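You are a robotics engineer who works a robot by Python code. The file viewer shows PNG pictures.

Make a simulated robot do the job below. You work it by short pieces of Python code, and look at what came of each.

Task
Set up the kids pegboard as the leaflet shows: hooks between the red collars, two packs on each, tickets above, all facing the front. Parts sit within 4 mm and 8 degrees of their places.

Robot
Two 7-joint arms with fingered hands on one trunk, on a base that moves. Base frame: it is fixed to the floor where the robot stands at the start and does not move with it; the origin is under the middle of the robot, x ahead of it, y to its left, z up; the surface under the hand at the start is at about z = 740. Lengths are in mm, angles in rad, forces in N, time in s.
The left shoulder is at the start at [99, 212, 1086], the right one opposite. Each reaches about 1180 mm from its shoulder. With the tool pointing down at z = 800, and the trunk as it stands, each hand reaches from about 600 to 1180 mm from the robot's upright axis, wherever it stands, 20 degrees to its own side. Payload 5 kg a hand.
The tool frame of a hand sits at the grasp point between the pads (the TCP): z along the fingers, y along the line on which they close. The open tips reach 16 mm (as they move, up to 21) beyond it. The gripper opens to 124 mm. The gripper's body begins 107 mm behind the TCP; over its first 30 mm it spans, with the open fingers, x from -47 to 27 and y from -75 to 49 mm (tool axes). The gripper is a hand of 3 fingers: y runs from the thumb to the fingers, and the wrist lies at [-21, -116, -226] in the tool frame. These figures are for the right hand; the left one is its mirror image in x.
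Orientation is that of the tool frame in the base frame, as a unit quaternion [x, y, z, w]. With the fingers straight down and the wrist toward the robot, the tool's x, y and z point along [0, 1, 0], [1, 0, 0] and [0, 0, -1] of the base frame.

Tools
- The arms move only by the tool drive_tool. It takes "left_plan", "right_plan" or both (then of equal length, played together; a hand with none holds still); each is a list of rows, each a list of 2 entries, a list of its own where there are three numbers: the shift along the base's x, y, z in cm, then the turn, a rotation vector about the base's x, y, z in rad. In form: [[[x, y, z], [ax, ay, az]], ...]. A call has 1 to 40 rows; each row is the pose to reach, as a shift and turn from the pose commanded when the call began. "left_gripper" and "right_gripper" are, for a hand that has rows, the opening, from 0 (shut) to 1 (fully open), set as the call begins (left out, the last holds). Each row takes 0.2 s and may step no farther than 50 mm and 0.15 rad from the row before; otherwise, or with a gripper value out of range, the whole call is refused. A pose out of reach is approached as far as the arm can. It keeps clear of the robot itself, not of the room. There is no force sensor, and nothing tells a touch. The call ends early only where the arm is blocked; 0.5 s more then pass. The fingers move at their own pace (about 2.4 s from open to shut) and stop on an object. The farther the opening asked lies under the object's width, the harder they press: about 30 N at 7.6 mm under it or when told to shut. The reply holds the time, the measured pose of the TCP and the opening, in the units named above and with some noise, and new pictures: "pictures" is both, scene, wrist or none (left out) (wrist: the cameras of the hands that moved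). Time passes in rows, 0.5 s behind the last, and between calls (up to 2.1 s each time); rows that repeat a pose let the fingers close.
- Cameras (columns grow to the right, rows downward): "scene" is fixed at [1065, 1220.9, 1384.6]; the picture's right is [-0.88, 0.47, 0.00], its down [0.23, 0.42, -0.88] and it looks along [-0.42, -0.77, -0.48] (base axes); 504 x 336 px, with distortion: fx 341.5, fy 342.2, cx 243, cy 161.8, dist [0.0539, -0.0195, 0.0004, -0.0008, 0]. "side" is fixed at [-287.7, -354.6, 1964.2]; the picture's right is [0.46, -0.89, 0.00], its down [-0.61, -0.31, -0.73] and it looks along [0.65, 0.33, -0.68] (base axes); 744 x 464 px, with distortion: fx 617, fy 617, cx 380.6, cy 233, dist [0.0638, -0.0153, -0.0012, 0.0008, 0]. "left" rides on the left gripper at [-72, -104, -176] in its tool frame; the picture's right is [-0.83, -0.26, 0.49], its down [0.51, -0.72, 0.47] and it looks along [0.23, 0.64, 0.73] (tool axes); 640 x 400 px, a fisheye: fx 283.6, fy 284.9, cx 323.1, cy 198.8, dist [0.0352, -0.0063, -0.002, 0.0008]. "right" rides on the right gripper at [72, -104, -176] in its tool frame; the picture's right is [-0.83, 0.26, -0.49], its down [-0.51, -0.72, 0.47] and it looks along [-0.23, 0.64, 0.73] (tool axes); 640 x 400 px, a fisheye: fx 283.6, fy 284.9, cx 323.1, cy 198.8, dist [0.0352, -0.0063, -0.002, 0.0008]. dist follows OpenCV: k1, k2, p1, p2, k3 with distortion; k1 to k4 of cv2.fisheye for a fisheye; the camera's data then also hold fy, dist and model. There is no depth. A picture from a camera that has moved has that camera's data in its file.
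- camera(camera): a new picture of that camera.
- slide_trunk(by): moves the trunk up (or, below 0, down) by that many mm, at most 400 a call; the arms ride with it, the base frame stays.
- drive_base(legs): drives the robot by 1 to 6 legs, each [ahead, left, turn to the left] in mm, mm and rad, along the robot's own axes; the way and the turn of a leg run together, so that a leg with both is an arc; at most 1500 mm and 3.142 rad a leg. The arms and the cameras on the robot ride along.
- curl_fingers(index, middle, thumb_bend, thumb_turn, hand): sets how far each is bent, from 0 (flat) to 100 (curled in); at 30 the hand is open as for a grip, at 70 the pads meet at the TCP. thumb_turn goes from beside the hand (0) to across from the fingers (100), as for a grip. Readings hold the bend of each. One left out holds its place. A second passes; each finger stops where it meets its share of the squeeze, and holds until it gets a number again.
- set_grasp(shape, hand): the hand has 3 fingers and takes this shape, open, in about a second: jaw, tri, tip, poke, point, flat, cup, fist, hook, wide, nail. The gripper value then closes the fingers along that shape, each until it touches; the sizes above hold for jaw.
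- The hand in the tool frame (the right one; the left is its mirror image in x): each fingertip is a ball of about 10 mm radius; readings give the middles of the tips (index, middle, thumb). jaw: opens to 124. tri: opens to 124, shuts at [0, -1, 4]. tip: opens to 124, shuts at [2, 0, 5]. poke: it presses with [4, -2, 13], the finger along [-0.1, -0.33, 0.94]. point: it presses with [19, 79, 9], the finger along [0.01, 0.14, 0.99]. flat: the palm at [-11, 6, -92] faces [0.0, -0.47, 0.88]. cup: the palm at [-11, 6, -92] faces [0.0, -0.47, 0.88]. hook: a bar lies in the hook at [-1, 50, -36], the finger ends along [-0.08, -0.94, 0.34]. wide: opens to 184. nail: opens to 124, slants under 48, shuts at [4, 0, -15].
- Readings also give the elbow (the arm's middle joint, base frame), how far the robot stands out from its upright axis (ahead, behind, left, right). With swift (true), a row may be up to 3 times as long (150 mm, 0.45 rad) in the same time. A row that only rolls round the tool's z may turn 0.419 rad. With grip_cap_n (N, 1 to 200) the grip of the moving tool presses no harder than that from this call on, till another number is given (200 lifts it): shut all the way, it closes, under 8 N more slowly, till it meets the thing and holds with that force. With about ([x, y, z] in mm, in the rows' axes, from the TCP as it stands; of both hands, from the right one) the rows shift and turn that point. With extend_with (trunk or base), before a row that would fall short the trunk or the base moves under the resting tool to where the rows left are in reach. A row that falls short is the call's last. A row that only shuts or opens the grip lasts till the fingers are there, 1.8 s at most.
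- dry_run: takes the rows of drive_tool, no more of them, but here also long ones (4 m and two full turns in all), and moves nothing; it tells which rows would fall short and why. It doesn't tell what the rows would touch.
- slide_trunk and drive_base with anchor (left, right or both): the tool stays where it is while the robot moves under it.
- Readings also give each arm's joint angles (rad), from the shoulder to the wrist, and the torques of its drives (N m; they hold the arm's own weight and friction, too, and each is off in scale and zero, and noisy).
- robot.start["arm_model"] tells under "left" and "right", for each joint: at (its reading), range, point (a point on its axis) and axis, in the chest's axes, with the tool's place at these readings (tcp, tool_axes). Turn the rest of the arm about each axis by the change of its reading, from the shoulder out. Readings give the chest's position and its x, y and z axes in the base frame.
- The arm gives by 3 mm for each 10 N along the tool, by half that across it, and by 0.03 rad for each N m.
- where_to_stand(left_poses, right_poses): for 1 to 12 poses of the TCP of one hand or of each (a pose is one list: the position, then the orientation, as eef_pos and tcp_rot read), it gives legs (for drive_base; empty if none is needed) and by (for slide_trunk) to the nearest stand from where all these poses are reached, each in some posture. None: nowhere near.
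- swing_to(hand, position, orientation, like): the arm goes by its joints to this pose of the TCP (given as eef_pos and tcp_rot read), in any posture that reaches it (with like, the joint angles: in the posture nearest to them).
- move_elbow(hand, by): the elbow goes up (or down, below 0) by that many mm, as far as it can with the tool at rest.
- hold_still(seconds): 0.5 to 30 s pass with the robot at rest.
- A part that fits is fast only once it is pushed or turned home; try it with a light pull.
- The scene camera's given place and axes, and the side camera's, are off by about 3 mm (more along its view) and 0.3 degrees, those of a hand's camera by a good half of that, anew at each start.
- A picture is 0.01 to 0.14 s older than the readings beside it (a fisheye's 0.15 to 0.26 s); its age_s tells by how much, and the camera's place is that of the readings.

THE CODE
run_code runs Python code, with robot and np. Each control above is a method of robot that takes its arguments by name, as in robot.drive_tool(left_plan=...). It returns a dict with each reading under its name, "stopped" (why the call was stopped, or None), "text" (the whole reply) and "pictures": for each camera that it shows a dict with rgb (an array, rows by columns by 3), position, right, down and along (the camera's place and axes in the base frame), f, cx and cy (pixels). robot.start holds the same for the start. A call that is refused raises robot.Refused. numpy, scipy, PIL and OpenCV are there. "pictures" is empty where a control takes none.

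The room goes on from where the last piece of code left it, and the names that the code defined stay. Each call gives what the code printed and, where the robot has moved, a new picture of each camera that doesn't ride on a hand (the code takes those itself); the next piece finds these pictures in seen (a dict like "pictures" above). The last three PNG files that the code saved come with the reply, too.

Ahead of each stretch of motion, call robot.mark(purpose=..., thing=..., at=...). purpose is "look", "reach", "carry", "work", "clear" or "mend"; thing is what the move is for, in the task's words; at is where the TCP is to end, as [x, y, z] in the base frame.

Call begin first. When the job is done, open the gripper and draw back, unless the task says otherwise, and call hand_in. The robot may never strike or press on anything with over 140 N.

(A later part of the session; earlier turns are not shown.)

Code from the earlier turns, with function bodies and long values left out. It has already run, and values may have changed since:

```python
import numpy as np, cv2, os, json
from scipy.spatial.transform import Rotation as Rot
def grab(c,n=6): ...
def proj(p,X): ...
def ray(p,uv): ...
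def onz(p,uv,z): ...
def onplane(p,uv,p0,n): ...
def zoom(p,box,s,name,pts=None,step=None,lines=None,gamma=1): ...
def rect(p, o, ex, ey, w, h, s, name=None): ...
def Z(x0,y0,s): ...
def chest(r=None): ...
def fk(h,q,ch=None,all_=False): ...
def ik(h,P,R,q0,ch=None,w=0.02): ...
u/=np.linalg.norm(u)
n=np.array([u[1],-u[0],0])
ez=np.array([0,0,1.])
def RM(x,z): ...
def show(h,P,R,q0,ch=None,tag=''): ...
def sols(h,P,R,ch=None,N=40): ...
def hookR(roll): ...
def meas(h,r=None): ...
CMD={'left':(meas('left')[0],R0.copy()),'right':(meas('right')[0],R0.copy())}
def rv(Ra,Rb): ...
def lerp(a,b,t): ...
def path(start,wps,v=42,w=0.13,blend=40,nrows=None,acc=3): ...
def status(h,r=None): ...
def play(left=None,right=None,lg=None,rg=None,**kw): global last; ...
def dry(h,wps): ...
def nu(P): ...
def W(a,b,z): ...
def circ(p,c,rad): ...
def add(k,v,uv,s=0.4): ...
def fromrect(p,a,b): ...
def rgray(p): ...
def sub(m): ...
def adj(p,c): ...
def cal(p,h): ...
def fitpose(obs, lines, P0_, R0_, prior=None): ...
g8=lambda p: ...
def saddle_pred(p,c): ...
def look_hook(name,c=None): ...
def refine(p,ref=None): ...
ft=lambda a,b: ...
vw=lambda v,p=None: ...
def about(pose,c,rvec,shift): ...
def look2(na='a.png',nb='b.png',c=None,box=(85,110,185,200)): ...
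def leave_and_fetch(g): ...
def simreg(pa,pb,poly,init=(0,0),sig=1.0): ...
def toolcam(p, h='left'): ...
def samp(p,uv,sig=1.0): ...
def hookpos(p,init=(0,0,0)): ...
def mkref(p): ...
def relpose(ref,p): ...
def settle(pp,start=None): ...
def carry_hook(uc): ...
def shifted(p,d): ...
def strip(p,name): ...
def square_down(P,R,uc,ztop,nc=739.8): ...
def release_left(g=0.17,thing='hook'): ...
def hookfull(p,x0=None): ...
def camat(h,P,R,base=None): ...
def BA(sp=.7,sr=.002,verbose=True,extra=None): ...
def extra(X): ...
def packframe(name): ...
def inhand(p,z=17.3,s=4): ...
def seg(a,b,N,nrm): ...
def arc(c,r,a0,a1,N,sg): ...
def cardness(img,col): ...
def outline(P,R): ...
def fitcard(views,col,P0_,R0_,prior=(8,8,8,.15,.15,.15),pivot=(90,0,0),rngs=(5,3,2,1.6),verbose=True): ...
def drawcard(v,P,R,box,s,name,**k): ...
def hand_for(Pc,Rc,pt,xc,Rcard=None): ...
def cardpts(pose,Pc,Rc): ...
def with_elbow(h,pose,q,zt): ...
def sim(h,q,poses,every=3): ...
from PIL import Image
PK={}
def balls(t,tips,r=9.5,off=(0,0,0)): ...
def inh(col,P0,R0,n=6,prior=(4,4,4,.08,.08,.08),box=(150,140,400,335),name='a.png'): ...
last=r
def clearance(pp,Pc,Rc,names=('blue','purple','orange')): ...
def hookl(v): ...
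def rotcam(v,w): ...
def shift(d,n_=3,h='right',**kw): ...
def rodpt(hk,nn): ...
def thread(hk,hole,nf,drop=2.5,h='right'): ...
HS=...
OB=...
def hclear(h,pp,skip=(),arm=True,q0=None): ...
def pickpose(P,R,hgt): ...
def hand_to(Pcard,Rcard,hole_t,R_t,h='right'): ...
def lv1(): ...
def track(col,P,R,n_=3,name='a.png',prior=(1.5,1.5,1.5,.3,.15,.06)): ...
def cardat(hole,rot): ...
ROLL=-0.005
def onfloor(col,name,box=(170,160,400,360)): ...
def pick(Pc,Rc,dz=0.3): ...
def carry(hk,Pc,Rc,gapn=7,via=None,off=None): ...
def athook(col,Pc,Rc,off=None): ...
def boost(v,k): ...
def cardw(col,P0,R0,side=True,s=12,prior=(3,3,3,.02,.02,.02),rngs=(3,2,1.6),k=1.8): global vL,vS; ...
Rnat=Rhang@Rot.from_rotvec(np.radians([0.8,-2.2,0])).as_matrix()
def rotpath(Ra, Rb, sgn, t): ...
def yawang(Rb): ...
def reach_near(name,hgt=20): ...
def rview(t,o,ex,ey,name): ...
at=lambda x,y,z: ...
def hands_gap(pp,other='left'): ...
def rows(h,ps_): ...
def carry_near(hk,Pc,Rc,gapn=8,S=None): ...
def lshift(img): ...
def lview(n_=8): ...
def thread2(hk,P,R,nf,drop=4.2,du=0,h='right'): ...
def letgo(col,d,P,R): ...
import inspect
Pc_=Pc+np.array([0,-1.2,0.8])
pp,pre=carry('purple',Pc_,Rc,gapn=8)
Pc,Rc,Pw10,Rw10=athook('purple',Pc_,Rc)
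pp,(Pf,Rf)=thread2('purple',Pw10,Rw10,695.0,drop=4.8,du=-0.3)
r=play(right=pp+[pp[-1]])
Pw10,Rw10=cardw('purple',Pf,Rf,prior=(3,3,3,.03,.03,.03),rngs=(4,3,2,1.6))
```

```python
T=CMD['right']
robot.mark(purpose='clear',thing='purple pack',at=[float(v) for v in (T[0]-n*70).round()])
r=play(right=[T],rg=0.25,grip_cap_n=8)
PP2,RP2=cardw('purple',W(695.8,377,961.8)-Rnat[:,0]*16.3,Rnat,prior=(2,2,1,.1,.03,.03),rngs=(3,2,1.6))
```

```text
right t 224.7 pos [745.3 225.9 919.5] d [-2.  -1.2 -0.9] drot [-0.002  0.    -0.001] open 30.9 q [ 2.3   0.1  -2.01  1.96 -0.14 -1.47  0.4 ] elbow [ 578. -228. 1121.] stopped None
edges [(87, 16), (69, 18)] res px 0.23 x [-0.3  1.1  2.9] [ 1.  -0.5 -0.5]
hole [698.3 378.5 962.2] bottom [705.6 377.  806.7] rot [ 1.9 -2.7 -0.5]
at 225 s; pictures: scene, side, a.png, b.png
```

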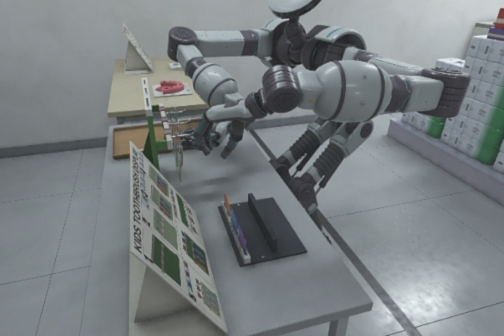

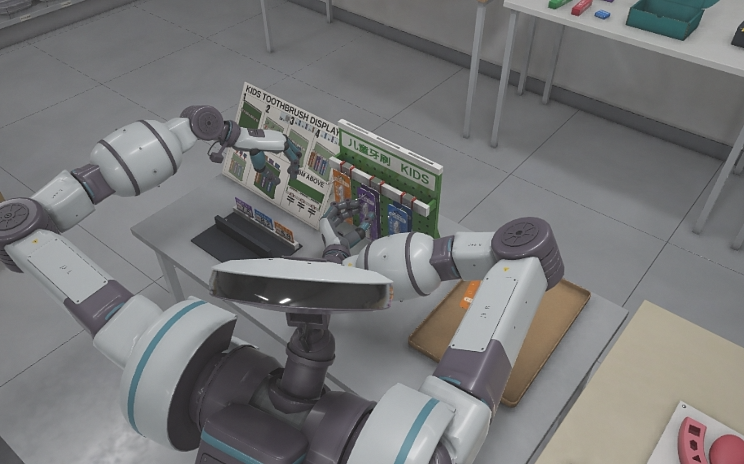

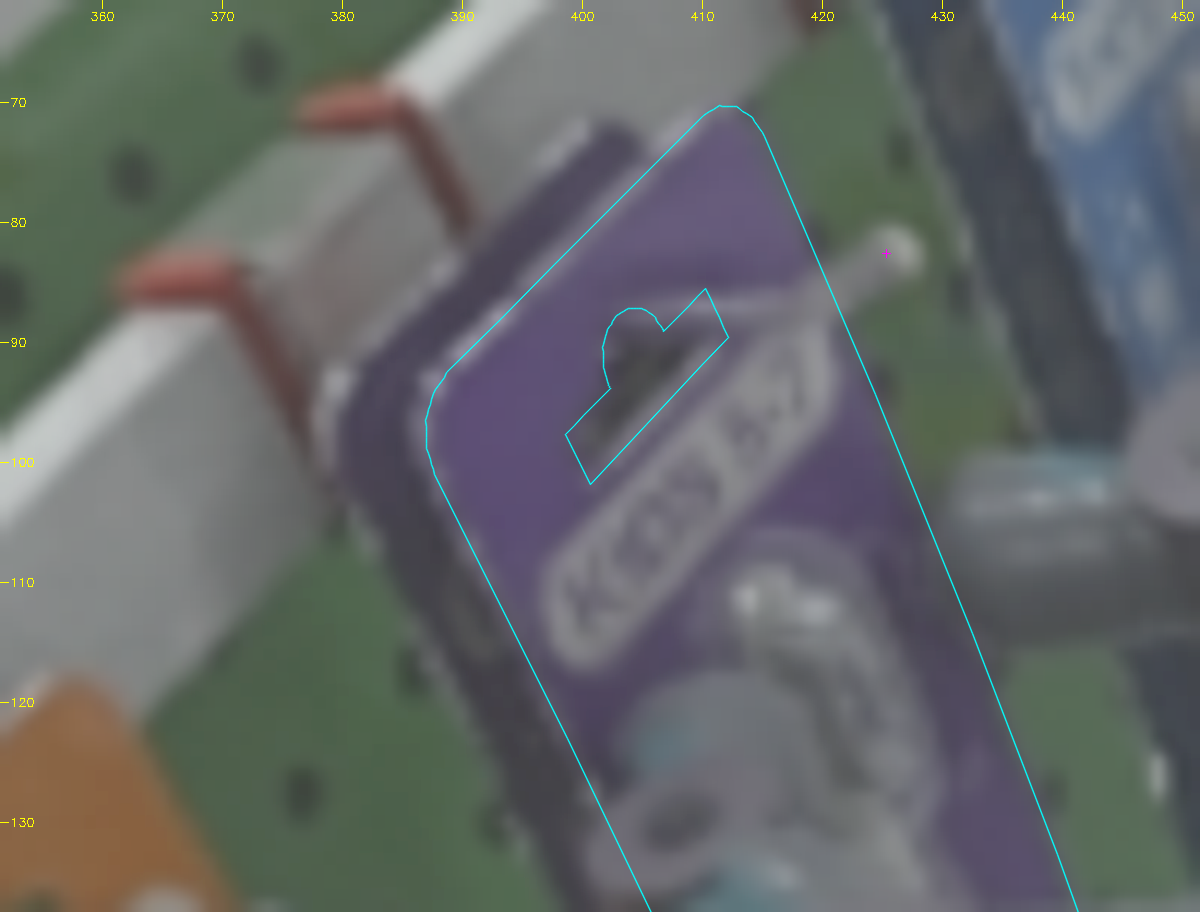

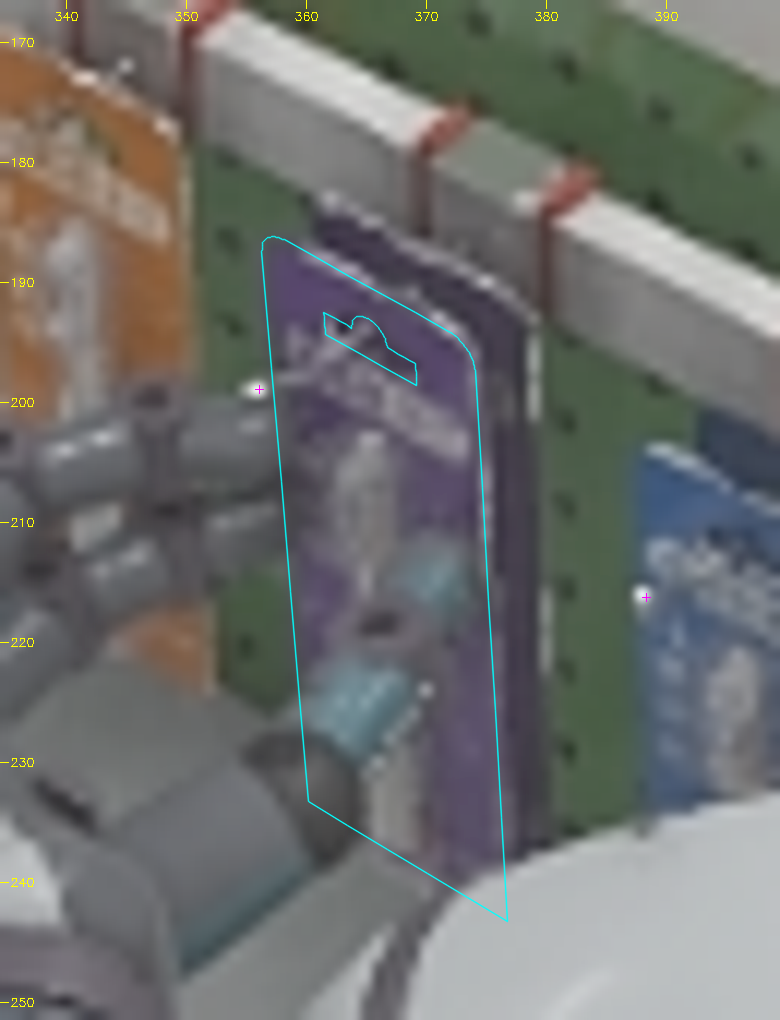

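```python
OB['packs purple']=((678,722),(345,408),(805,980))
print(HS,ROLL)
P_or,R_or=PK['or'];h0=np.arctan2(R_or[:,0]@u,R_or[:,0]@n);print(np.degrees(h0))
ax=lambda h:np.cos(h)*n+np.sin(h)*u
lat=lambda h:-np.sin(h)*n+np.cos(h)*u
def thumbpose(Tp,H,roll,g=29.3):
    R=RM(ax(H),-ez)@Rot.from_rotvec([roll,0,0]).as_matrix();return (Tp-R@np.array([0,-g,3.2]),R)
def pushplan(P_or,h0,h1=np.radians(48),H0=np.radians(80),N=7):
    piv=P_or+ax(h0)*165;piv[2]=756.6
    Tp=lambda h,l:piv-ax(h)*107.5+lat(h)*l
    land=thumbpose(Tp(h0,22),H0,np.radians(-20))
    out=[]
    for t in np.linspace(0,1,N+1)[1:]:
        h=h0+(h1-h0)*t;H=H0+(h1-H0)*t;ro=np.radians(-20)*np.clip((1-t)/.5,0,1)+ROLL*t
        out.append(thumbpose(Tp(h,17),H,ro))
    return land,out
land,push=pushplan(P_or,h0)
S=CMD['right'];pre=(land[0]+ez*24,land[1])
a=-(np.pi-np.radians(80))
Y=lambda t:Rot.from_rotvec(ez*a*t).as_matrix();Rn=RM(-n,-ez);Pt=lambda t:lerp(S,(S[0],Rn),t)[1]
w0=(S[0]-n*10,S[1]);w1=(W(615,S[0]@u-14,S[0][2]-4),Pt(.04))
w2=(W(598,215,895),Y(.05)@Pt(.45))
w3=(W(690,75,840),lerp((S[0],Y(.6)@Pt(.95)),pre,.15)[1])
w4=(pre[0]+W(-16,-6,16),lerp(w3,pre,.9)[1])
pp=[w0]+settle(path(w0,[w1,w2,w3,w4,pre],v=46,w=.14,blend=[30,70,70,15]))
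print(len(pp));res,q=hclear('right',pp);print(res,q.round(2))
res,q=hclear('right',[land]+push,q0=q);print(res,q.round(2))
for p_ in pp+[land]+push: print(nu(p_[0]),'wrist',nu(p_[0]+p_[1]@[-21,-116,-226]),'cam',nu(p_[0]+p_[1]@[72,-104,-176]))
dry('right',pp+[land]+push)
```

```text
[((13, 22, 5), 11), ((-12, 22, 5), 11), ((0, -22, 3), 12), ((13, 40, -18), 13), ((-12, 40, -18), 13), ((13, 58, -45), 14), ((-18, 60, -45), 14), ((13, 55, -88), 17), ((-18, 58, -88), 17), ((-5, 15, -120), 34), ((-10, -35, -150), 36), ((0, -45, -25), 17), ((0, -50, -55), 20), ((0, -35, -85), 24), ((-15, -80, -190), 36), ((-21, -116, -226), 55), ((72, -104, -176), 24), ((80, -118, -195), 24)] -0.005
13.388448945095357
24
{'table': (31, 23, 'hand'), 'hook orange': (38, 0, 'hand'), 'hook purple': (25, 1, 'hand'), 'packs blue': (26, 0, 'hand'), 'packs purple': (-11, 0, 'hand'), 'tray': (8, 23, 'hand'), 'packs orange': (35, 0, 'hand')} [ 1.9   0.62 -1.49  2.    0.32 -1.74  1.66]
{'board': (32, 6, 'hand'), 'rail': (15, 5, 'hand'), 'table': (4, 7, 'hand'), 'packs blue': (28, 3, 'hand'), 'tray': (-12, 0, 'hand')} [ 1.79  0.61 -1.25  1.79  0.64 -1.96  1.87]
[672.8 379.3 920.4] wrist [442.9 270.1 934.7] cam [496.8 278.8 843.5]
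[658.4 375.8 919.4] wrist [428.8 266.6 937.3] cam [481.2 275.4 845.3]
[630.3 367.  917.1] wrist [401.5 258.  944.2] cam [450.2 266.8 850.1]
[611.9 337.2 912.4] wrist [387.  231.  968.3] cam [423.1 240.1 868.8]
[608.4 306.7 908. ] wrist [391.2 203.5 992.7] cam [413.8 213.  889.3]
[605.1 276.1 903.6] wrist [ 399.3  175.7 1015.7] cam [408.1 185.9 910.2]
[604.8 247.4 898.6] wrist [ 410.9  151.5 1033.4] cam [406.8 164.4 928. ]
[608.3 222.1 892.9] wrist [ 424.6  132.1 1045. ] cam [409.7 150.  941.3]
[614.3 200.4 887.1] wrist [ 439.   116.7 1052.2] cam [415.9 141.3 951.4]
[622.  181.6 881.2] wrist [ 453.8  104.1 1056.4] cam [424.9 136.5 959.4]
[630.9 165.2 875.4] wrist [ 468.7   93.6 1058.6] cam [436.4 134.4 965.9]
[640.5 150.3 869.6] wrist [ 484.    84.4 1059.7] cam [450.1 133.7 971.8]
[650.2 135.6 863.8] wrist [ 500.1   74.4 1060.5] cam [466.  132.1 978.1]
[660.1 121.  858. ] wrist [ 516.9   63.5 1060.8] cam [484.1 129.3 984.1]
[671.4 107.3 851.8] wrist [ 533.6   52.9 1059.2] cam [504.2 126.4 988.4]
[684.4  95.  845.2] wrist [ 549.5   43.7 1055.3] cam [525.9 124.3 990.1]
[699.6  84.8 838.1] wrist [ 563.3   37.9 1048.4] cam [548.5 124.4 988.4]
[717.4  78.5 830.8] wrist [ 573.9   38.8 1037.7] cam [570.7 129.3 982. ]
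[737.2  77.4 823.6] wrist [ 580.1   49.5 1022.4] cam [590.5 141.3 969.9]
[757.2  78.4 816.6] wrist [ 586.2   65.2 1005.1] cam [610.5 156.2 955.9]
[772.7  79.6 810.5] wrist [592.8  78.5 991. ] cam [627.3 167.8 944.8]
[785.5  82.6 801.2] wrist [600.5  90.2 976.4] cam [641.7 177.7 932.4]
[792.4  85.1 794.4] wrist [605.5  96.4 967.3] cam [649.3 183.2 924.3]
[793.1  85.4 793.6] wrist [606.   97.1 966.3] cam [650.1 183.8 923.4]
[793.1  85.4 769.6] wrist [606.   97.1 942.3] cam [650.1 183.8 899.4]
[795.   69.2 769.6] wrist [609.3  95.8 942.2] cam [660.2 178.6 899.4]
[796.3  58.  769.7] wrist [613.2  99.3 942.1] cam [670.5 177.8 899.3]
[798.2  47.  769.7] wrist [618.9 102.9 942. ] cam [682.3 176.6 899.2]
[801.3  36.1 768.4] wrist [634.6 102.  949.6] cam [701.9 171.4 905.5]
[805.3  25.3 765.6] wrist [660.2  94.  963.6] cam [729.  160.3 917.1]
[809.5  15.  762.8] wrist [686.5  82.7 975.6] cam [756.6 146.2 927.1]
[814.    5.4 759.9] wrist [712.9  68.2 985.4] cam [784.2 129.1 935.4]
every row is in reach
right fingertips at the last pose, as now bent (base frame): [[820.0, -180.0, 755.0], [801.0, -194.0, 756.0], [781.0, -146.0, 756.0]]
at 225 s; pictures: scene, side
```

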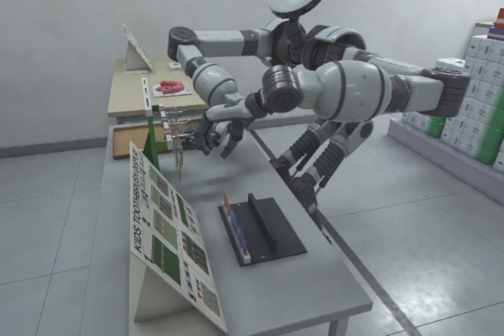

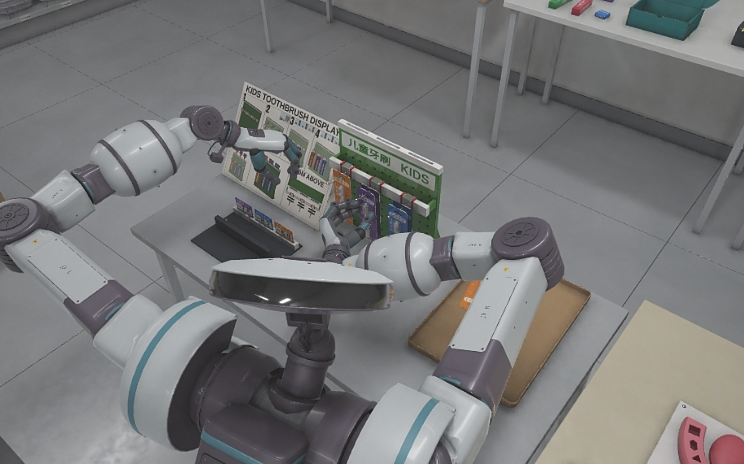

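```python
robot.mark(purpose='reach',thing='orange pack',at=[float(v) for v in land[0].round()])
r=play(right=pp,rg=0.3,grip_cap_n=8);print(r['right_fingertips'])
Ph,Rh=meas('right')
p=grab('right',6);t=toolcam(p,'right')
Pc0=Rh.T@(P_or-Ph)-[4,0,0];Rc0=Rh.T@R_or
vS=cal(grab('side',8),'side');vC=cal(grab('scene',8),'scene')
drawcard(t,Pc0,Rc0,(120,100,520,400),3,'c.png',gamma=.8)
c=proj(vS,(P_or+R_or[:,0]*86)[None])[0];zoom(vS,(c[0]-50,c[1]-45,c[0]+50,c[1]+45),10,'b.png',lines=[proj(vS,L) for L in outline(P_or,R_or)],gamma=.8)
Image.fromarray(p['rgb'].astype(np.uint8)).save('a.png')
```

```text
right t 230.3 pos [792.2 -85.1 791.7] d [-1.2 -1.7 -1.9] drot [-0.004 -0.001 -0.001] open 38.2 q [ 1.9   0.62 -1.5   2.    0.32 -1.74  1.66] elbow [ 491. -456.  967.] stopped None
[[12.4, 27.5, 5.0], [-12.1, 28.2, 4.0], [0.1, -29.8, 2.9]]
at 230 s; pictures: scene, side, c.png, b.png, a.png
```

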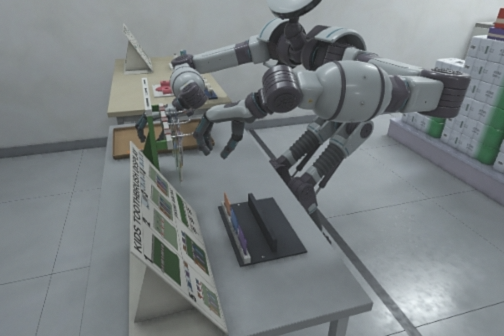

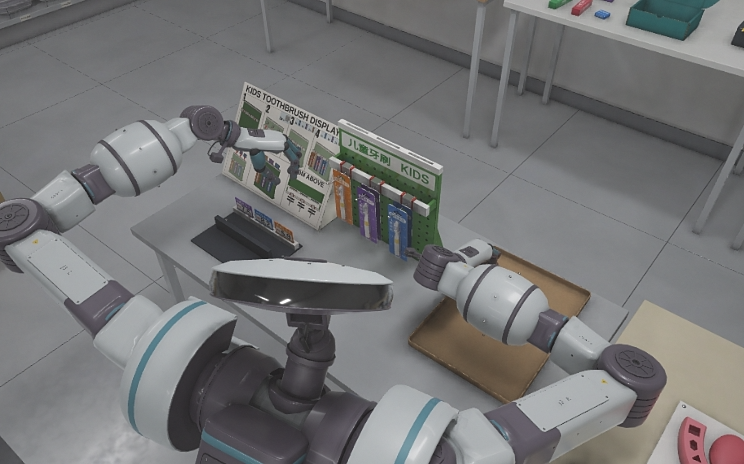

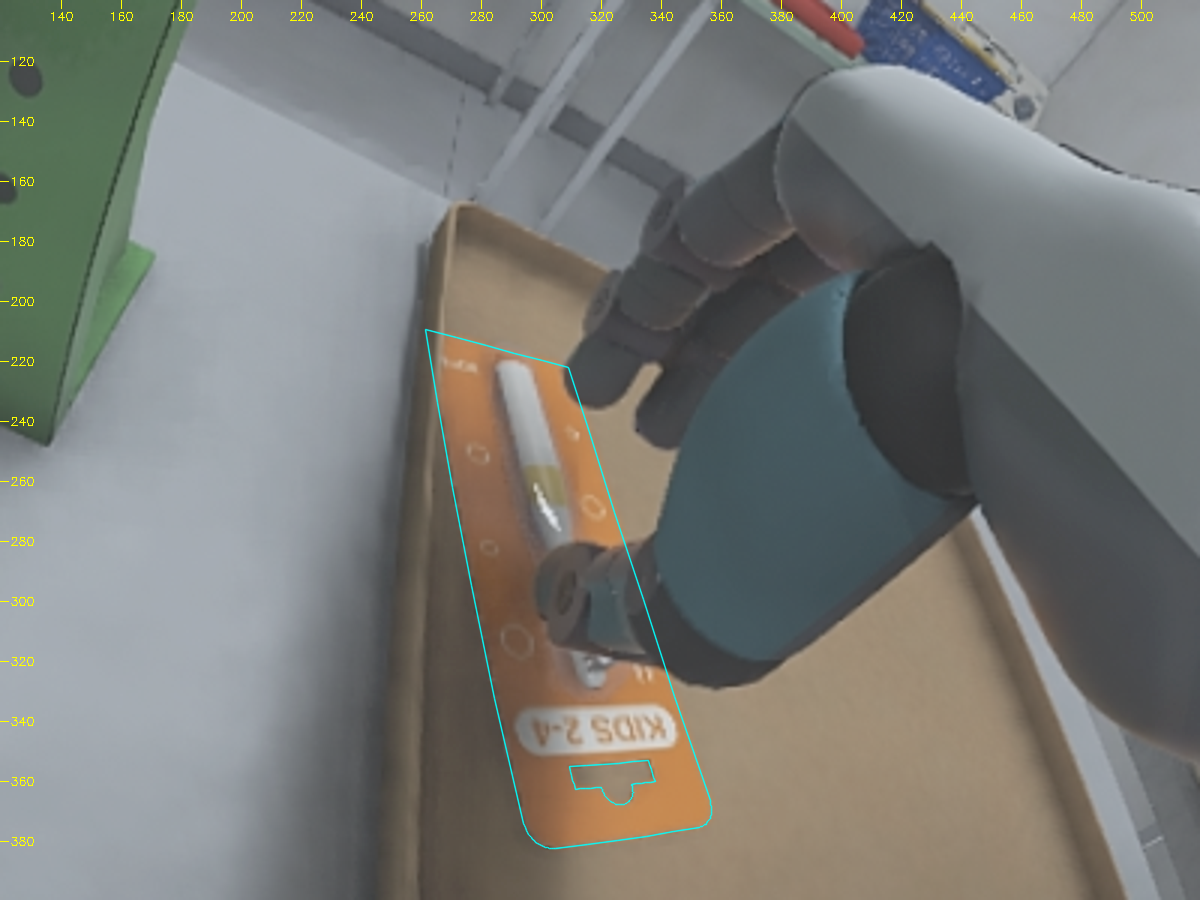

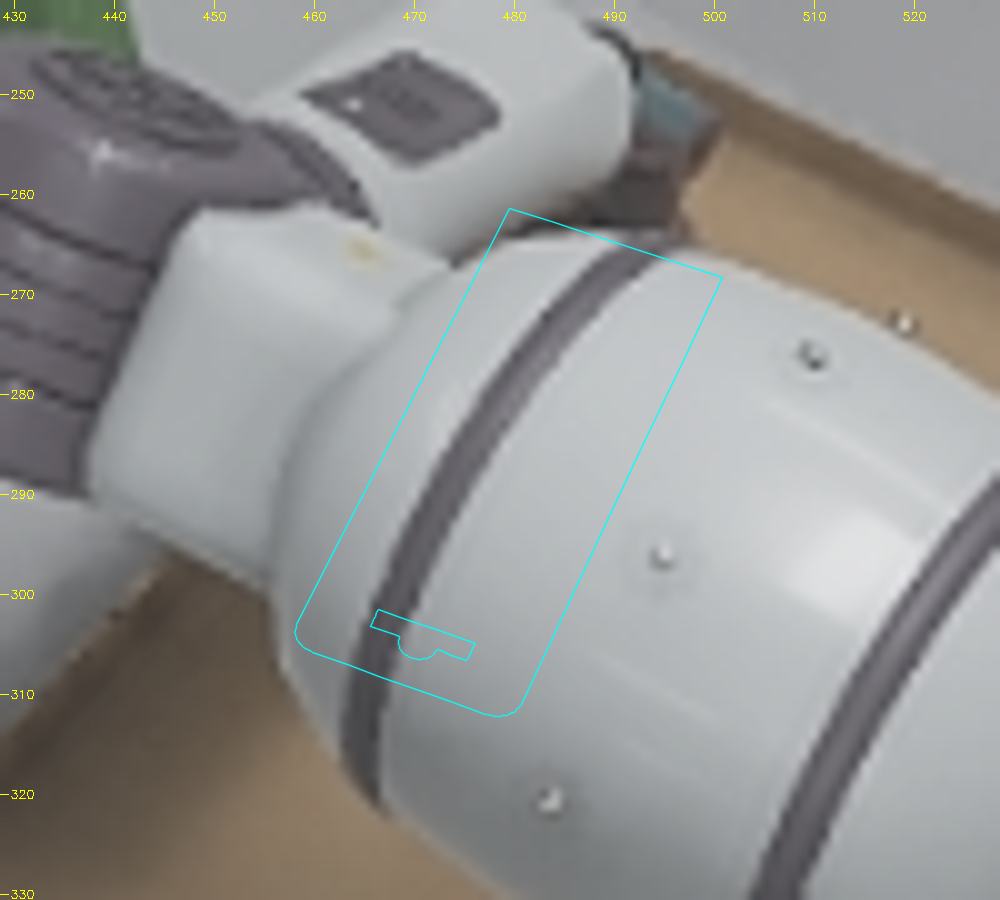

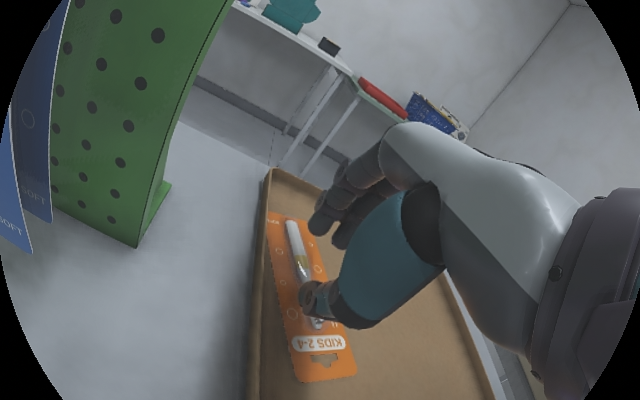

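```python
def pushplan(P_or,h0,h1=np.radians(52),H0=np.radians(80),N=8,z=757.6):
    piv=P_or+ax(h0)*165;piv[2]=z
    Tp=lambda h,l:piv-ax(h)*107.5+lat(h)*l
    land=thumbpose(Tp(h0,23),H0,np.radians(-20))
    out=[]
    for t in np.linspace(0,1,N+1)[1:]:
        h=h0+(h1-h0)*t;H=H0+(h1-H0)*t**1.3;ro=np.radians(-20)*np.clip((1-t)/.5,0,1)+ROLL*t
        out.append(thumbpose(Tp(h,17)+ez*3*max(0,(t-.75)/.25),H,ro))
    return land,out,(piv-ax(h1)*165,RM(ax(h1),-ez))
land,push,(Pe,Re)=pushplan(P_or,h0);Pe[2]=744.2
S=CMD['right']
pp=settle([lerp(S,land,.4),lerp(S,land,.85),(land[0]-ez*0,land[1])]+[lerp(land,push[0],.45)]+push)
print(hclear('right',pp))
for p_ in pp: print(nu(p_[0]),'thumb',nu(p_[0]+p_[1]@[0,-29.3,3.2]))
robot.mark(purpose='work',thing='orange pack',at=[float(v) for v in pp[-1][0].round()])
r=play(right=pp)
PK['or']=(Pe,Re)
Ph,Rh=meas('right');p=grab('right',6);t=toolcam(p,'right')
Pc0=Rh.T@(Pe-Ph)-[4,0,0];Rc0=Rh.T@Re
drawcard(t,Pc0,Rc0,(120,100,520,400),3,'c.png',gamma=.8)
```

```text
({'rail': (24, 9, 'hand'), 'table': (7, 9, 'hand'), 'tray': (-12, 2, 'hand')}, array([ 1.81510683,  0.64043166, -1.27566278,  1.79378164,  0.65001201,
       -1.90366518,  1.81765852]))
[793.1  85.8 784.4] thumb [767.   90.4 771.4]
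[793.   86.3 774.1] thumb [766.9  90.8 761.1]
[792.9  86.4 770.6] thumb [766.9  91.  757.6]
[794.   79.3 770.6] thumb [768.   84.3 757.6]
[795.2  70.6 770.6] thumb [769.4  76.1 757.6]
[796.8  60.4 770.7] thumb [771.2  67.1 757.6]
[799.   50.2 770.7] thumb [773.8  58.3 757.6]
[801.7  40.1 770.7] thumb [777.1  49.7 757.6]
[806.   29.8 768.4] thumb [781.2  41.5 757.6]
[810.5  19.8 765.9] thumb [785.9  33.7 757.6]
[815.3  10.3 765. ] thumb [791.2  26.2 759.1]
[819.8   2.1 764. ] thumb [796.6  20.  760.4]
[820.3   1.2 763.9] thumb [797.2  19.3 760.6]
right t 233.4 pos [ 800.3 -173.2  762.3] d [-1.9 -1.7 -1.6] drot [-0.004  0.     0.001] open 37.4 q [ 1.82  0.64 -1.28  1.8   0.65 -1.91  1.82] elbow [ 480. -470.  944.] stopped None
at 234 s; pictures: scene, side, c.png
```

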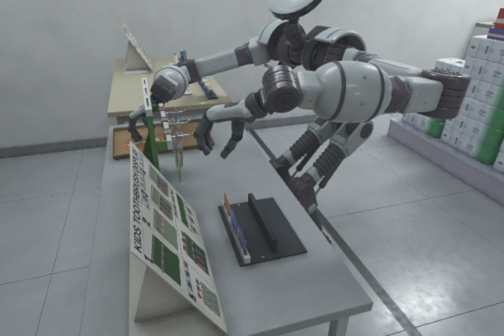

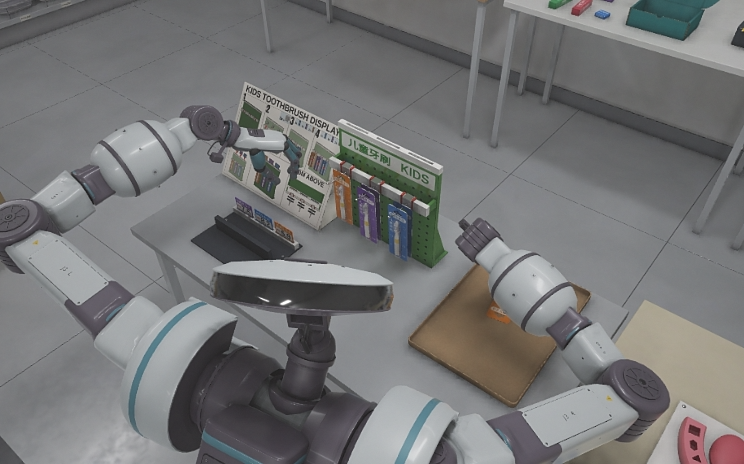

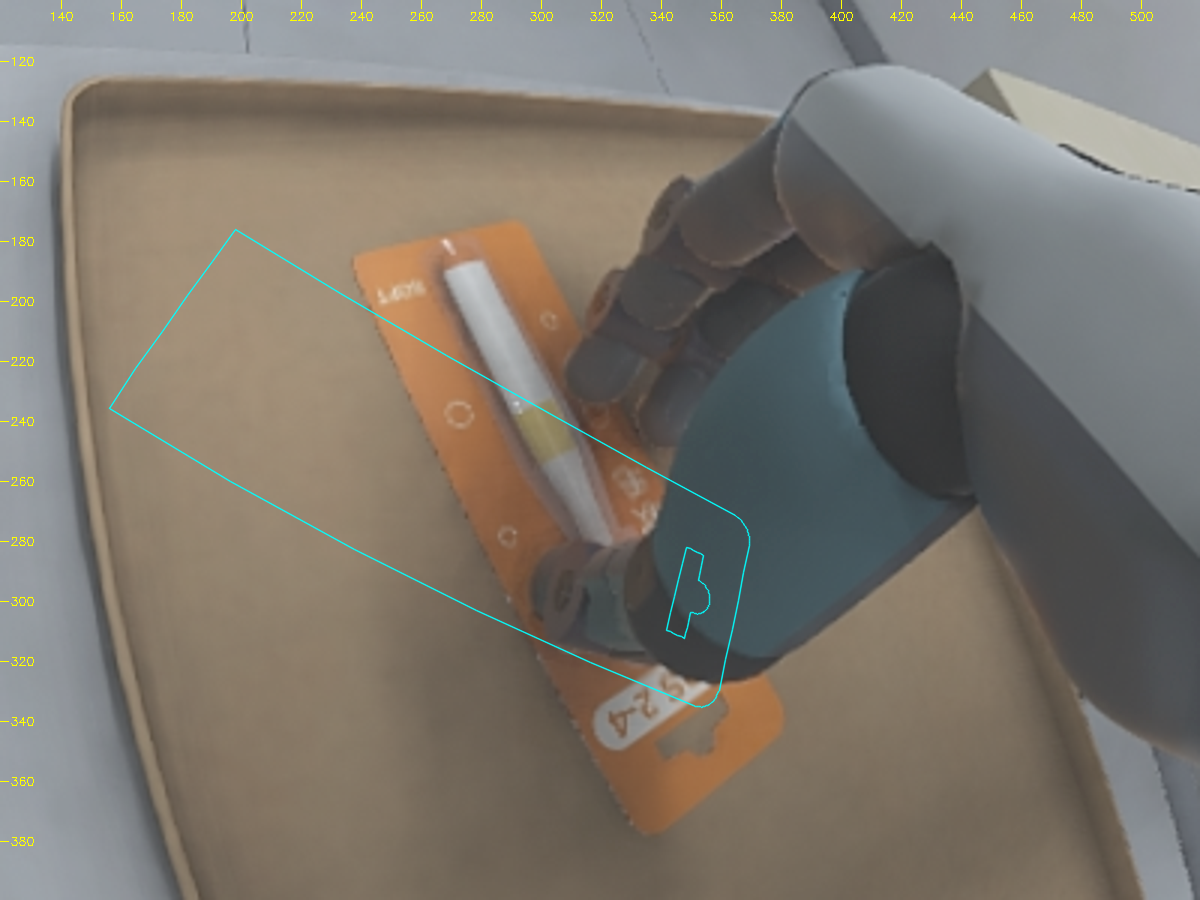

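```python
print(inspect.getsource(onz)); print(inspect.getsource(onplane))
def onpl_t(t,px):
    o,d=np.array(t['position']),ray(t,np.array(px,float)[None])
    d=np.array(d).reshape(-1)[-3:]
    ow=Ph+Rh@(o+[4,0,0]);dw=Rh@d;return ow+dw*(744.2-ow[2])/dw[2]
A=onpl_t(t,(237,185.5));B=onpl_t(t,(292,172.5));Hh=onpl_t(t,(352,341))
print(nu(A),nu(B),nu(Hh),np.linalg.norm(A-B))
bot=(A+B)/2;xa=(bot-Hh)/np.linalg.norm(bot-Hh);P1=bot-xa*172;R1=RM(xa,-ez)
PK['or']=(P1,R1)
p,Pc,Rc=onfloor('orange','or',box=(200,150,420,400))
Pw_=Ph+Rh@(Pc+[4,0,0]);Rw_=Rh@Rc;hh=np.arctan2(Rw_[:,0]@u,Rw_[:,0]@n);print(nu(Pw_),nu(Pw_+Rw_[:,0]*57.5),np.degrees(hh))
PK['or']=(Pw_,Rw_)
for dh in (0,10,20):
    Rr=Rot.from_rotvec(ez*np.radians(dh)).as_matrix()@Rw_;g=Pw_+Rw_[:,0]*57.5
    T=pickpose(g-Rr[:,0]*57.5,Rr,0);print(dh,hclear('right',[T]))
```

```text
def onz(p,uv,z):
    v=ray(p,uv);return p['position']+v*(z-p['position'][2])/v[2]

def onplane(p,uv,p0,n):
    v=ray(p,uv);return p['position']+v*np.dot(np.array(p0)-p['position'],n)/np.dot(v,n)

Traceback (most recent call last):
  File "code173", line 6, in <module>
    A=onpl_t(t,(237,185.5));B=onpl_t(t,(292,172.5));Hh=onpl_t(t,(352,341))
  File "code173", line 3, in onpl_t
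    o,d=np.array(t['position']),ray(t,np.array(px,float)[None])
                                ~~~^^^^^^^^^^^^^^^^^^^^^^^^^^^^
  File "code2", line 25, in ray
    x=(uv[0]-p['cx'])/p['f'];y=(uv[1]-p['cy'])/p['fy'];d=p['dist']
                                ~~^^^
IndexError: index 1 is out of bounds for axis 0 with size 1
at 234 s; pictures: none, as the robot has not moved
```

```python
def onpl_t(t,px):
    o,d=np.array(t['position']),ray(t,px)
    ow=Ph+Rh@(o+[4,0,0]);dw=Rh@d;return ow+dw*(744.2-ow[2])/dw[2]
A=onpl_t(t,(237,185.5));B=onpl_t(t,(292,172.5));Hh=onpl_t(t,(352,341))
print(nu(A),nu(B),nu(Hh),np.linalg.norm(A-B))
bot=(A+B)/2;xa=(bot-Hh)/np.linalg.norm(bot-Hh);P1=bot-xa*172;R1=RM(xa,-ez)
PK['or']=(P1,R1)
p,Pc,Rc=onfloor('orange','or',box=(200,150,420,400))
Pw_=Ph+Rh@(Pc+[4,0,0]);Rw_=Rh@Rc;hh=np.arctan2(Rw_[:,0]@u,Rw_[:,0]@n);print(nu(Pw_),nu(Pw_+Rw_[:,0]*57.5),np.degrees(hh))
PK['or']=(Pw_,Rw_)
for dh in (0,10,20):
    Rr=Rot.from_rotvec(ez*np.radians(dh)).as_matrix()@Rw_;g=Pw_+Rw_[:,0]*57.5
    T=pickpose(g-Rr[:,0]*57.5,Rr,0);print(dh,hclear('right',[T]))
print('thumb in card',(Rw_.T@(Ph+Rh@np.array(last['right_fingertips']).T.T[2]-Pw_)).round(1),[(Rw_.T@(Ph+Rh@np.array(x)-Pw_)).round(1) for x in last['right_fingertips']])
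```

```text
[895.4  49.2 744.2] [908.1  -7.1 744.2] [750.6 -11.7 744.2] 57.68527816211925
edges [(106, 31)] res px 0.09 x [-0.5 -1.  -0.1] [0.5 0.4 0.3]
grip pt [-23.4 -22.6  17.9] rot [ 0.8  0.6 40.1]
[732.8 -14.2 743.8] [789.1  -2.4 744.3] 11.906451866571548
0 ({'table': (5, 0, 'hand'), 'tray': (-12, 0, 'hand')}, array([ 2.13704897,  0.54165897, -1.68968996,  1.65008868,  1.20750124,
       -2.00713   ,  2.64675781]))
10 ({'table': (5, 0, 'hand'), 'tray': (-12, 0, 'hand')}, array([ 2.08058178,  0.57621425, -1.61712799,  1.71453296,  1.06937883,
       -2.00713   ,  2.4783452 ]))
20 ({'table': (5, 0, 'hand'), 'tray': (-12, 0, 'hand')}, array([ 1.99537911,  0.6105814 , -1.51107434,  1.77560702,  0.9180449 ,
       -2.00713   ,  2.28587126]))
thumb in card [ 67.2 -18.  -13.2] [array([116. ,  20.2, -12.8]), array([ 95.9,  33.9, -14.3]), array([ 67.2, -18. , -13.2])]
at 234 s; pictures: c.png
```

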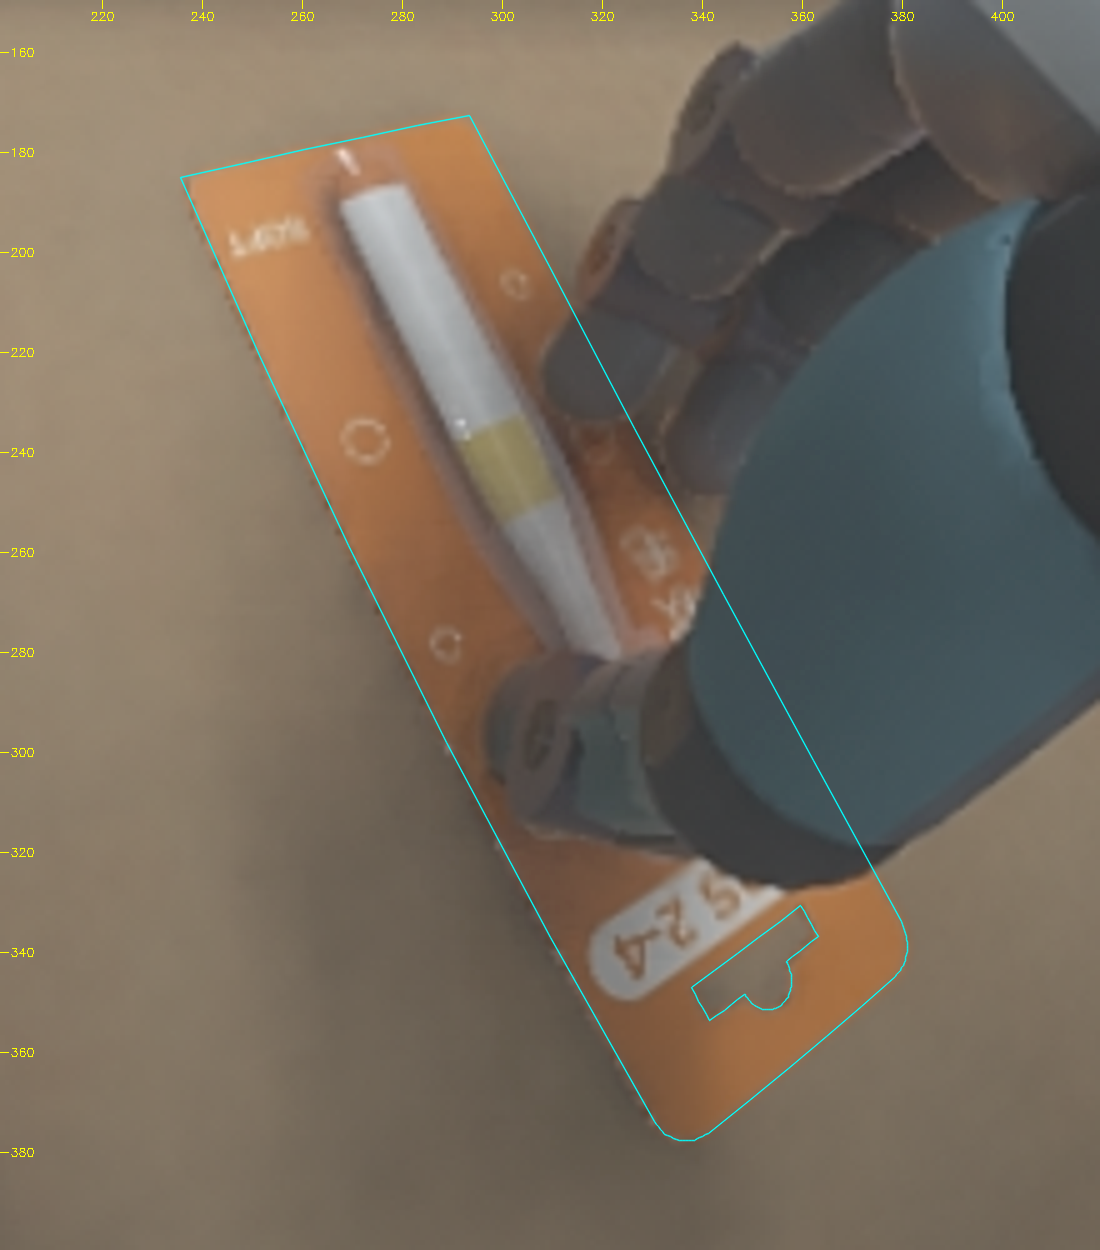

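```python
S=CMD['right'];err=Ph-S[0];print(err)
def turnin(dh,N=6):
    Rr=Rot.from_rotvec(ez*np.radians(dh)).as_matrix()@Rw_;g=Pw_+Rw_[:,0]*57.5
    T=pickpose(g-Rr[:,0]*57.5,Rr,0);T=(T[0]+W(0,0,4.5)-err*[1,1,0],T[1])
    th=np.array([0,-29.3,3.2]);a=S[0]+S[1]@th;b=T[0]+T[1]@th
    out=[]
    for t_ in [.1,.28,.46,.64,.82,.97,1]:
        R=lerp(S,T,t_)[1];x=a+(b-a)*min(1,t_*1.6);out.append((x-R@th,R))
    return out
pp=turnin(0)
for p_ in pp: print(nu(p_[0]),[(Rw_.T@(p_[0]+err+p_[1]@np.array(x)-Pw_)).round(0).tolist() for x in last['right_fingertips']])
r=dry('right',pp)
print(robot.start['arm_model']['right']['joints'][5]['range'] if 'joints' in robot.start['arm_model']['right'] else list(robot.start['arm_model']['right']))
```

```text
[-1.86222308 -1.73907685 -1.64645939]
[816.8   1.1 764.1] [[111.0, 22.0, -13.0], [90.0, 34.0, -14.0], [65.0, -20.0, -13.0]]
[810.3   1.1 764.5] [[103.0, 24.0, -13.0], [80.0, 33.0, -15.0], [62.0, -23.0, -14.0]]
[803.5   1.5 764.8] [[93.0, 25.0, -14.0], [70.0, 31.0, -15.0], [59.0, -27.0, -14.0]]
[796.8   2.1 765.1] [[84.0, 26.0, -14.0], [60.0, 29.0, -16.0], [56.0, -30.0, -14.0]]
[7.934e+02 6.000e-01 7.651e+02] [[76.0, 28.0, -14.0], [52.0, 29.0, -16.0], [56.0, -30.0, -14.0]]
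[ 7.905e+02 -2.000e-01  7.651e+02] [[70.0, 30.0, -14.0], [46.0, 28.0, -16.0], [56.0, -30.0, -14.0]]
[ 7.899e+02 -3.000e-01  7.651e+02] [[69.0, 30.0, -14.0], [45.0, 28.0, -16.0], [56.0, -30.0, -14.0]]
every row is in reach
right fingertips at the last pose, as now bent (base frame): [[783.0, -197.0, 760.0], [759.0, -196.0, 761.0], [771.0, -138.0, 761.0]]
['at', 'range', 'point', 'axis', 'slides', 'tcp', 'tool_axes']
at 234 s; pictures: scene, side
```

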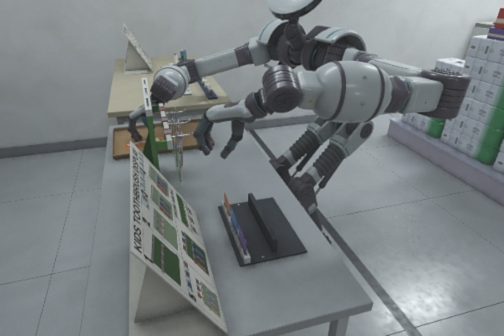

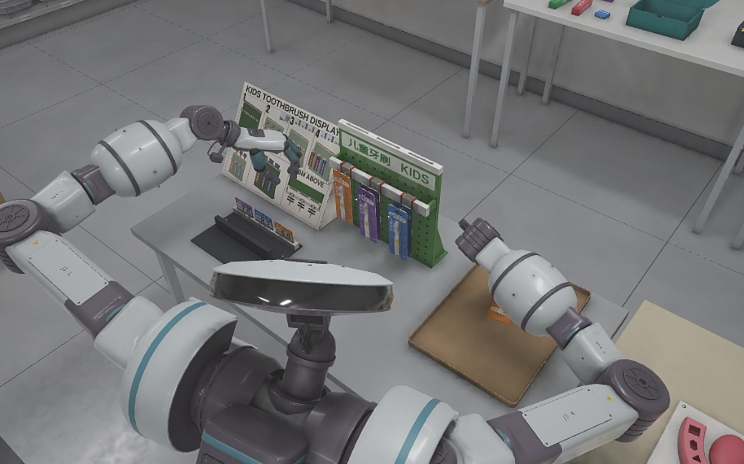

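```python
pp=[(P-ez*dz,R) for (P,R),dz in zip(pp,[0,0,0,.3,.9,1.6,1.8])]
robot.mark(purpose='reach',thing='orange pack',at=[float(v) for v in pp[-1][0].round()])
r=play(right=pp)
p,Pc,Rc=onfloor('orange','or')
```

```text
right t 235.5 pos [ 771.1 -166.3  764.7] d [-1.   0.3  1.4] drot [-0.001  0.002  0.   ] open 36.7 q [ 2.15  0.54 -1.7   1.64  1.22 -2.    2.65] elbow [ 531. -420. 1059.] stopped None
edges [(61, 0)] res px 0.08 x [ 1.  -0.7 -2.5] [-0.4  0.1 -0.8]
grip pt [-3.2  1.4 17.9] rot [ 0.4  0.6 -0.8]
at 235 s; pictures: scene, side, c.png
```

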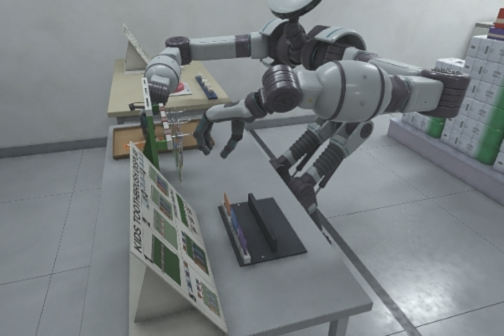

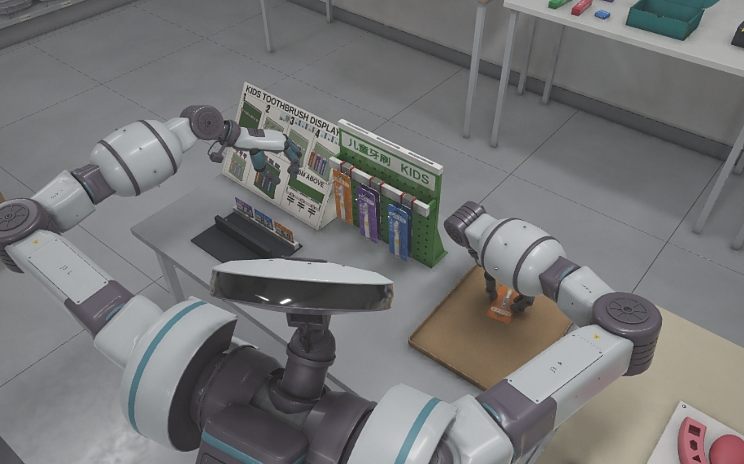

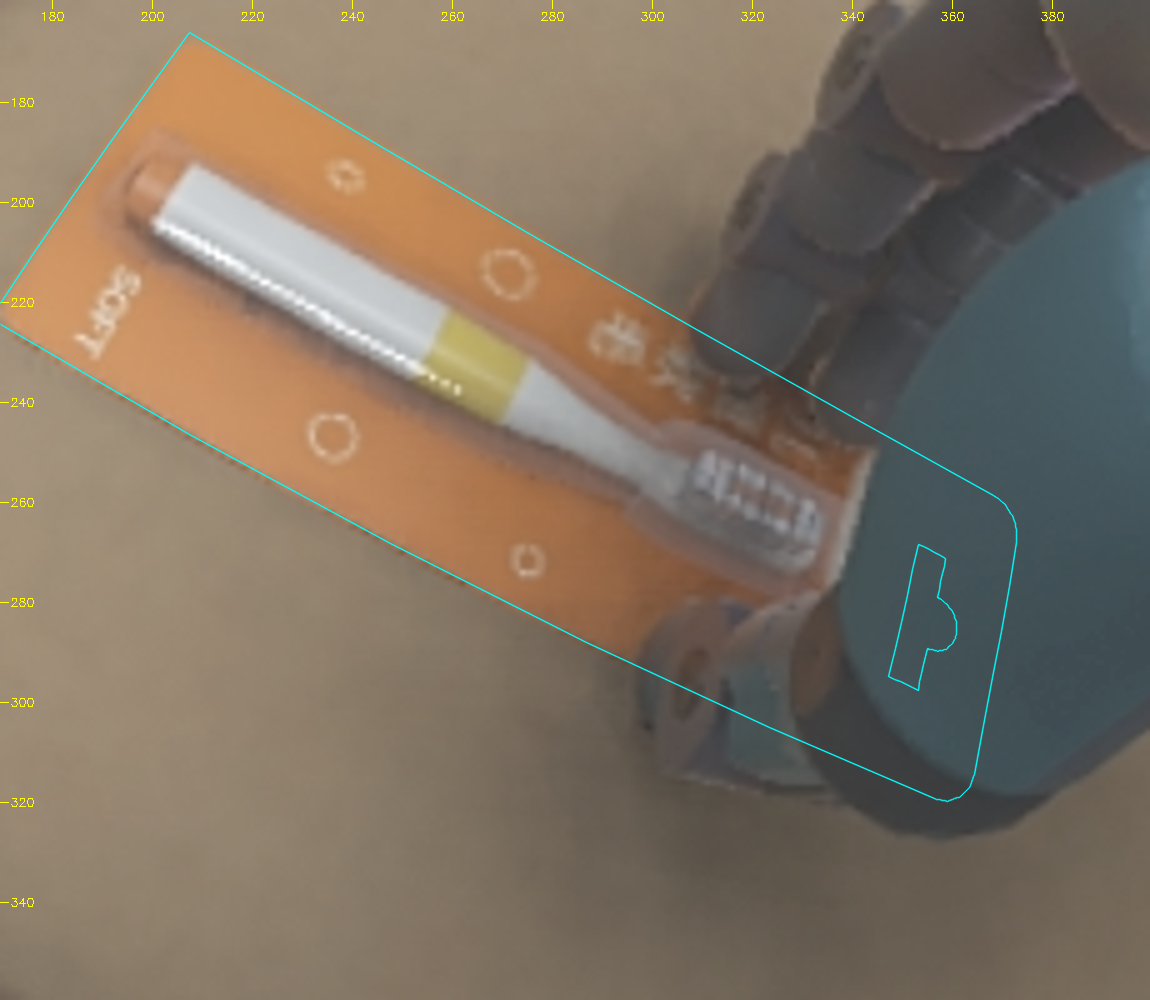

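```python
S=CMD['right'];T=(S[0]+S[1]@np.array([-.6,2.0,3.3]),S[1]@Rot.from_rotvec([0,0,np.radians(-.6)]).as_matrix())
r=play(right=[lerp(S,T,.7),T],rg=0.2,grip_cap_n=8);print(r['right_fingertips'])
r=play(right=[T],rg=0.0);tp=np.array(r['right_fingertips']);print(tp.tolist(),'gap',(tp[0,1]+tp[1,1])/2-tp[2,1])
p,Pc,Rc=inh('orange',np.array([-3.3-57.5,0,16.8]),np.eye(3),name='c.png')
```

```text
right t 236.3 pos [ 770.9 -167.7  762.2] d [-0.6  0.9  2.2] drot [-0.001 -0.    -0.   ] open 25.9 q [ 2.19  0.54 -1.77  1.65  1.25 -1.95  2.66] elbow [ 530. -425. 1075.] stopped None
[[12.7, 19.6, 5.0], [-13.5, 22.8, 3.8], [0.8, -22.4, 3.2]]
right t 237.3 pos [ 770.1 -168.4  762.5] d [-1.4  0.2  2.5] drot [ 0.001 -0.    -0.   ] open 16.8 q [ 2.19  0.54 -1.77  1.65  1.25 -1.95  2.66] elbow [ 528. -426. 1077.] stopped None
[[12.8, 19.4, 4.9], [-12.5, 19.9, 5.0], [-0.3, -17.9, 3.9]] gap 37.55
edges [(62, 0)] res px 0.05 x [0.2 0.7 0.2] [0.2 0.2 0.9]
grip pt [-3.1  0.7 17. ] rot [0.2 0.2 0.9]
at 237 s; pictures: scene, side, c.png
```

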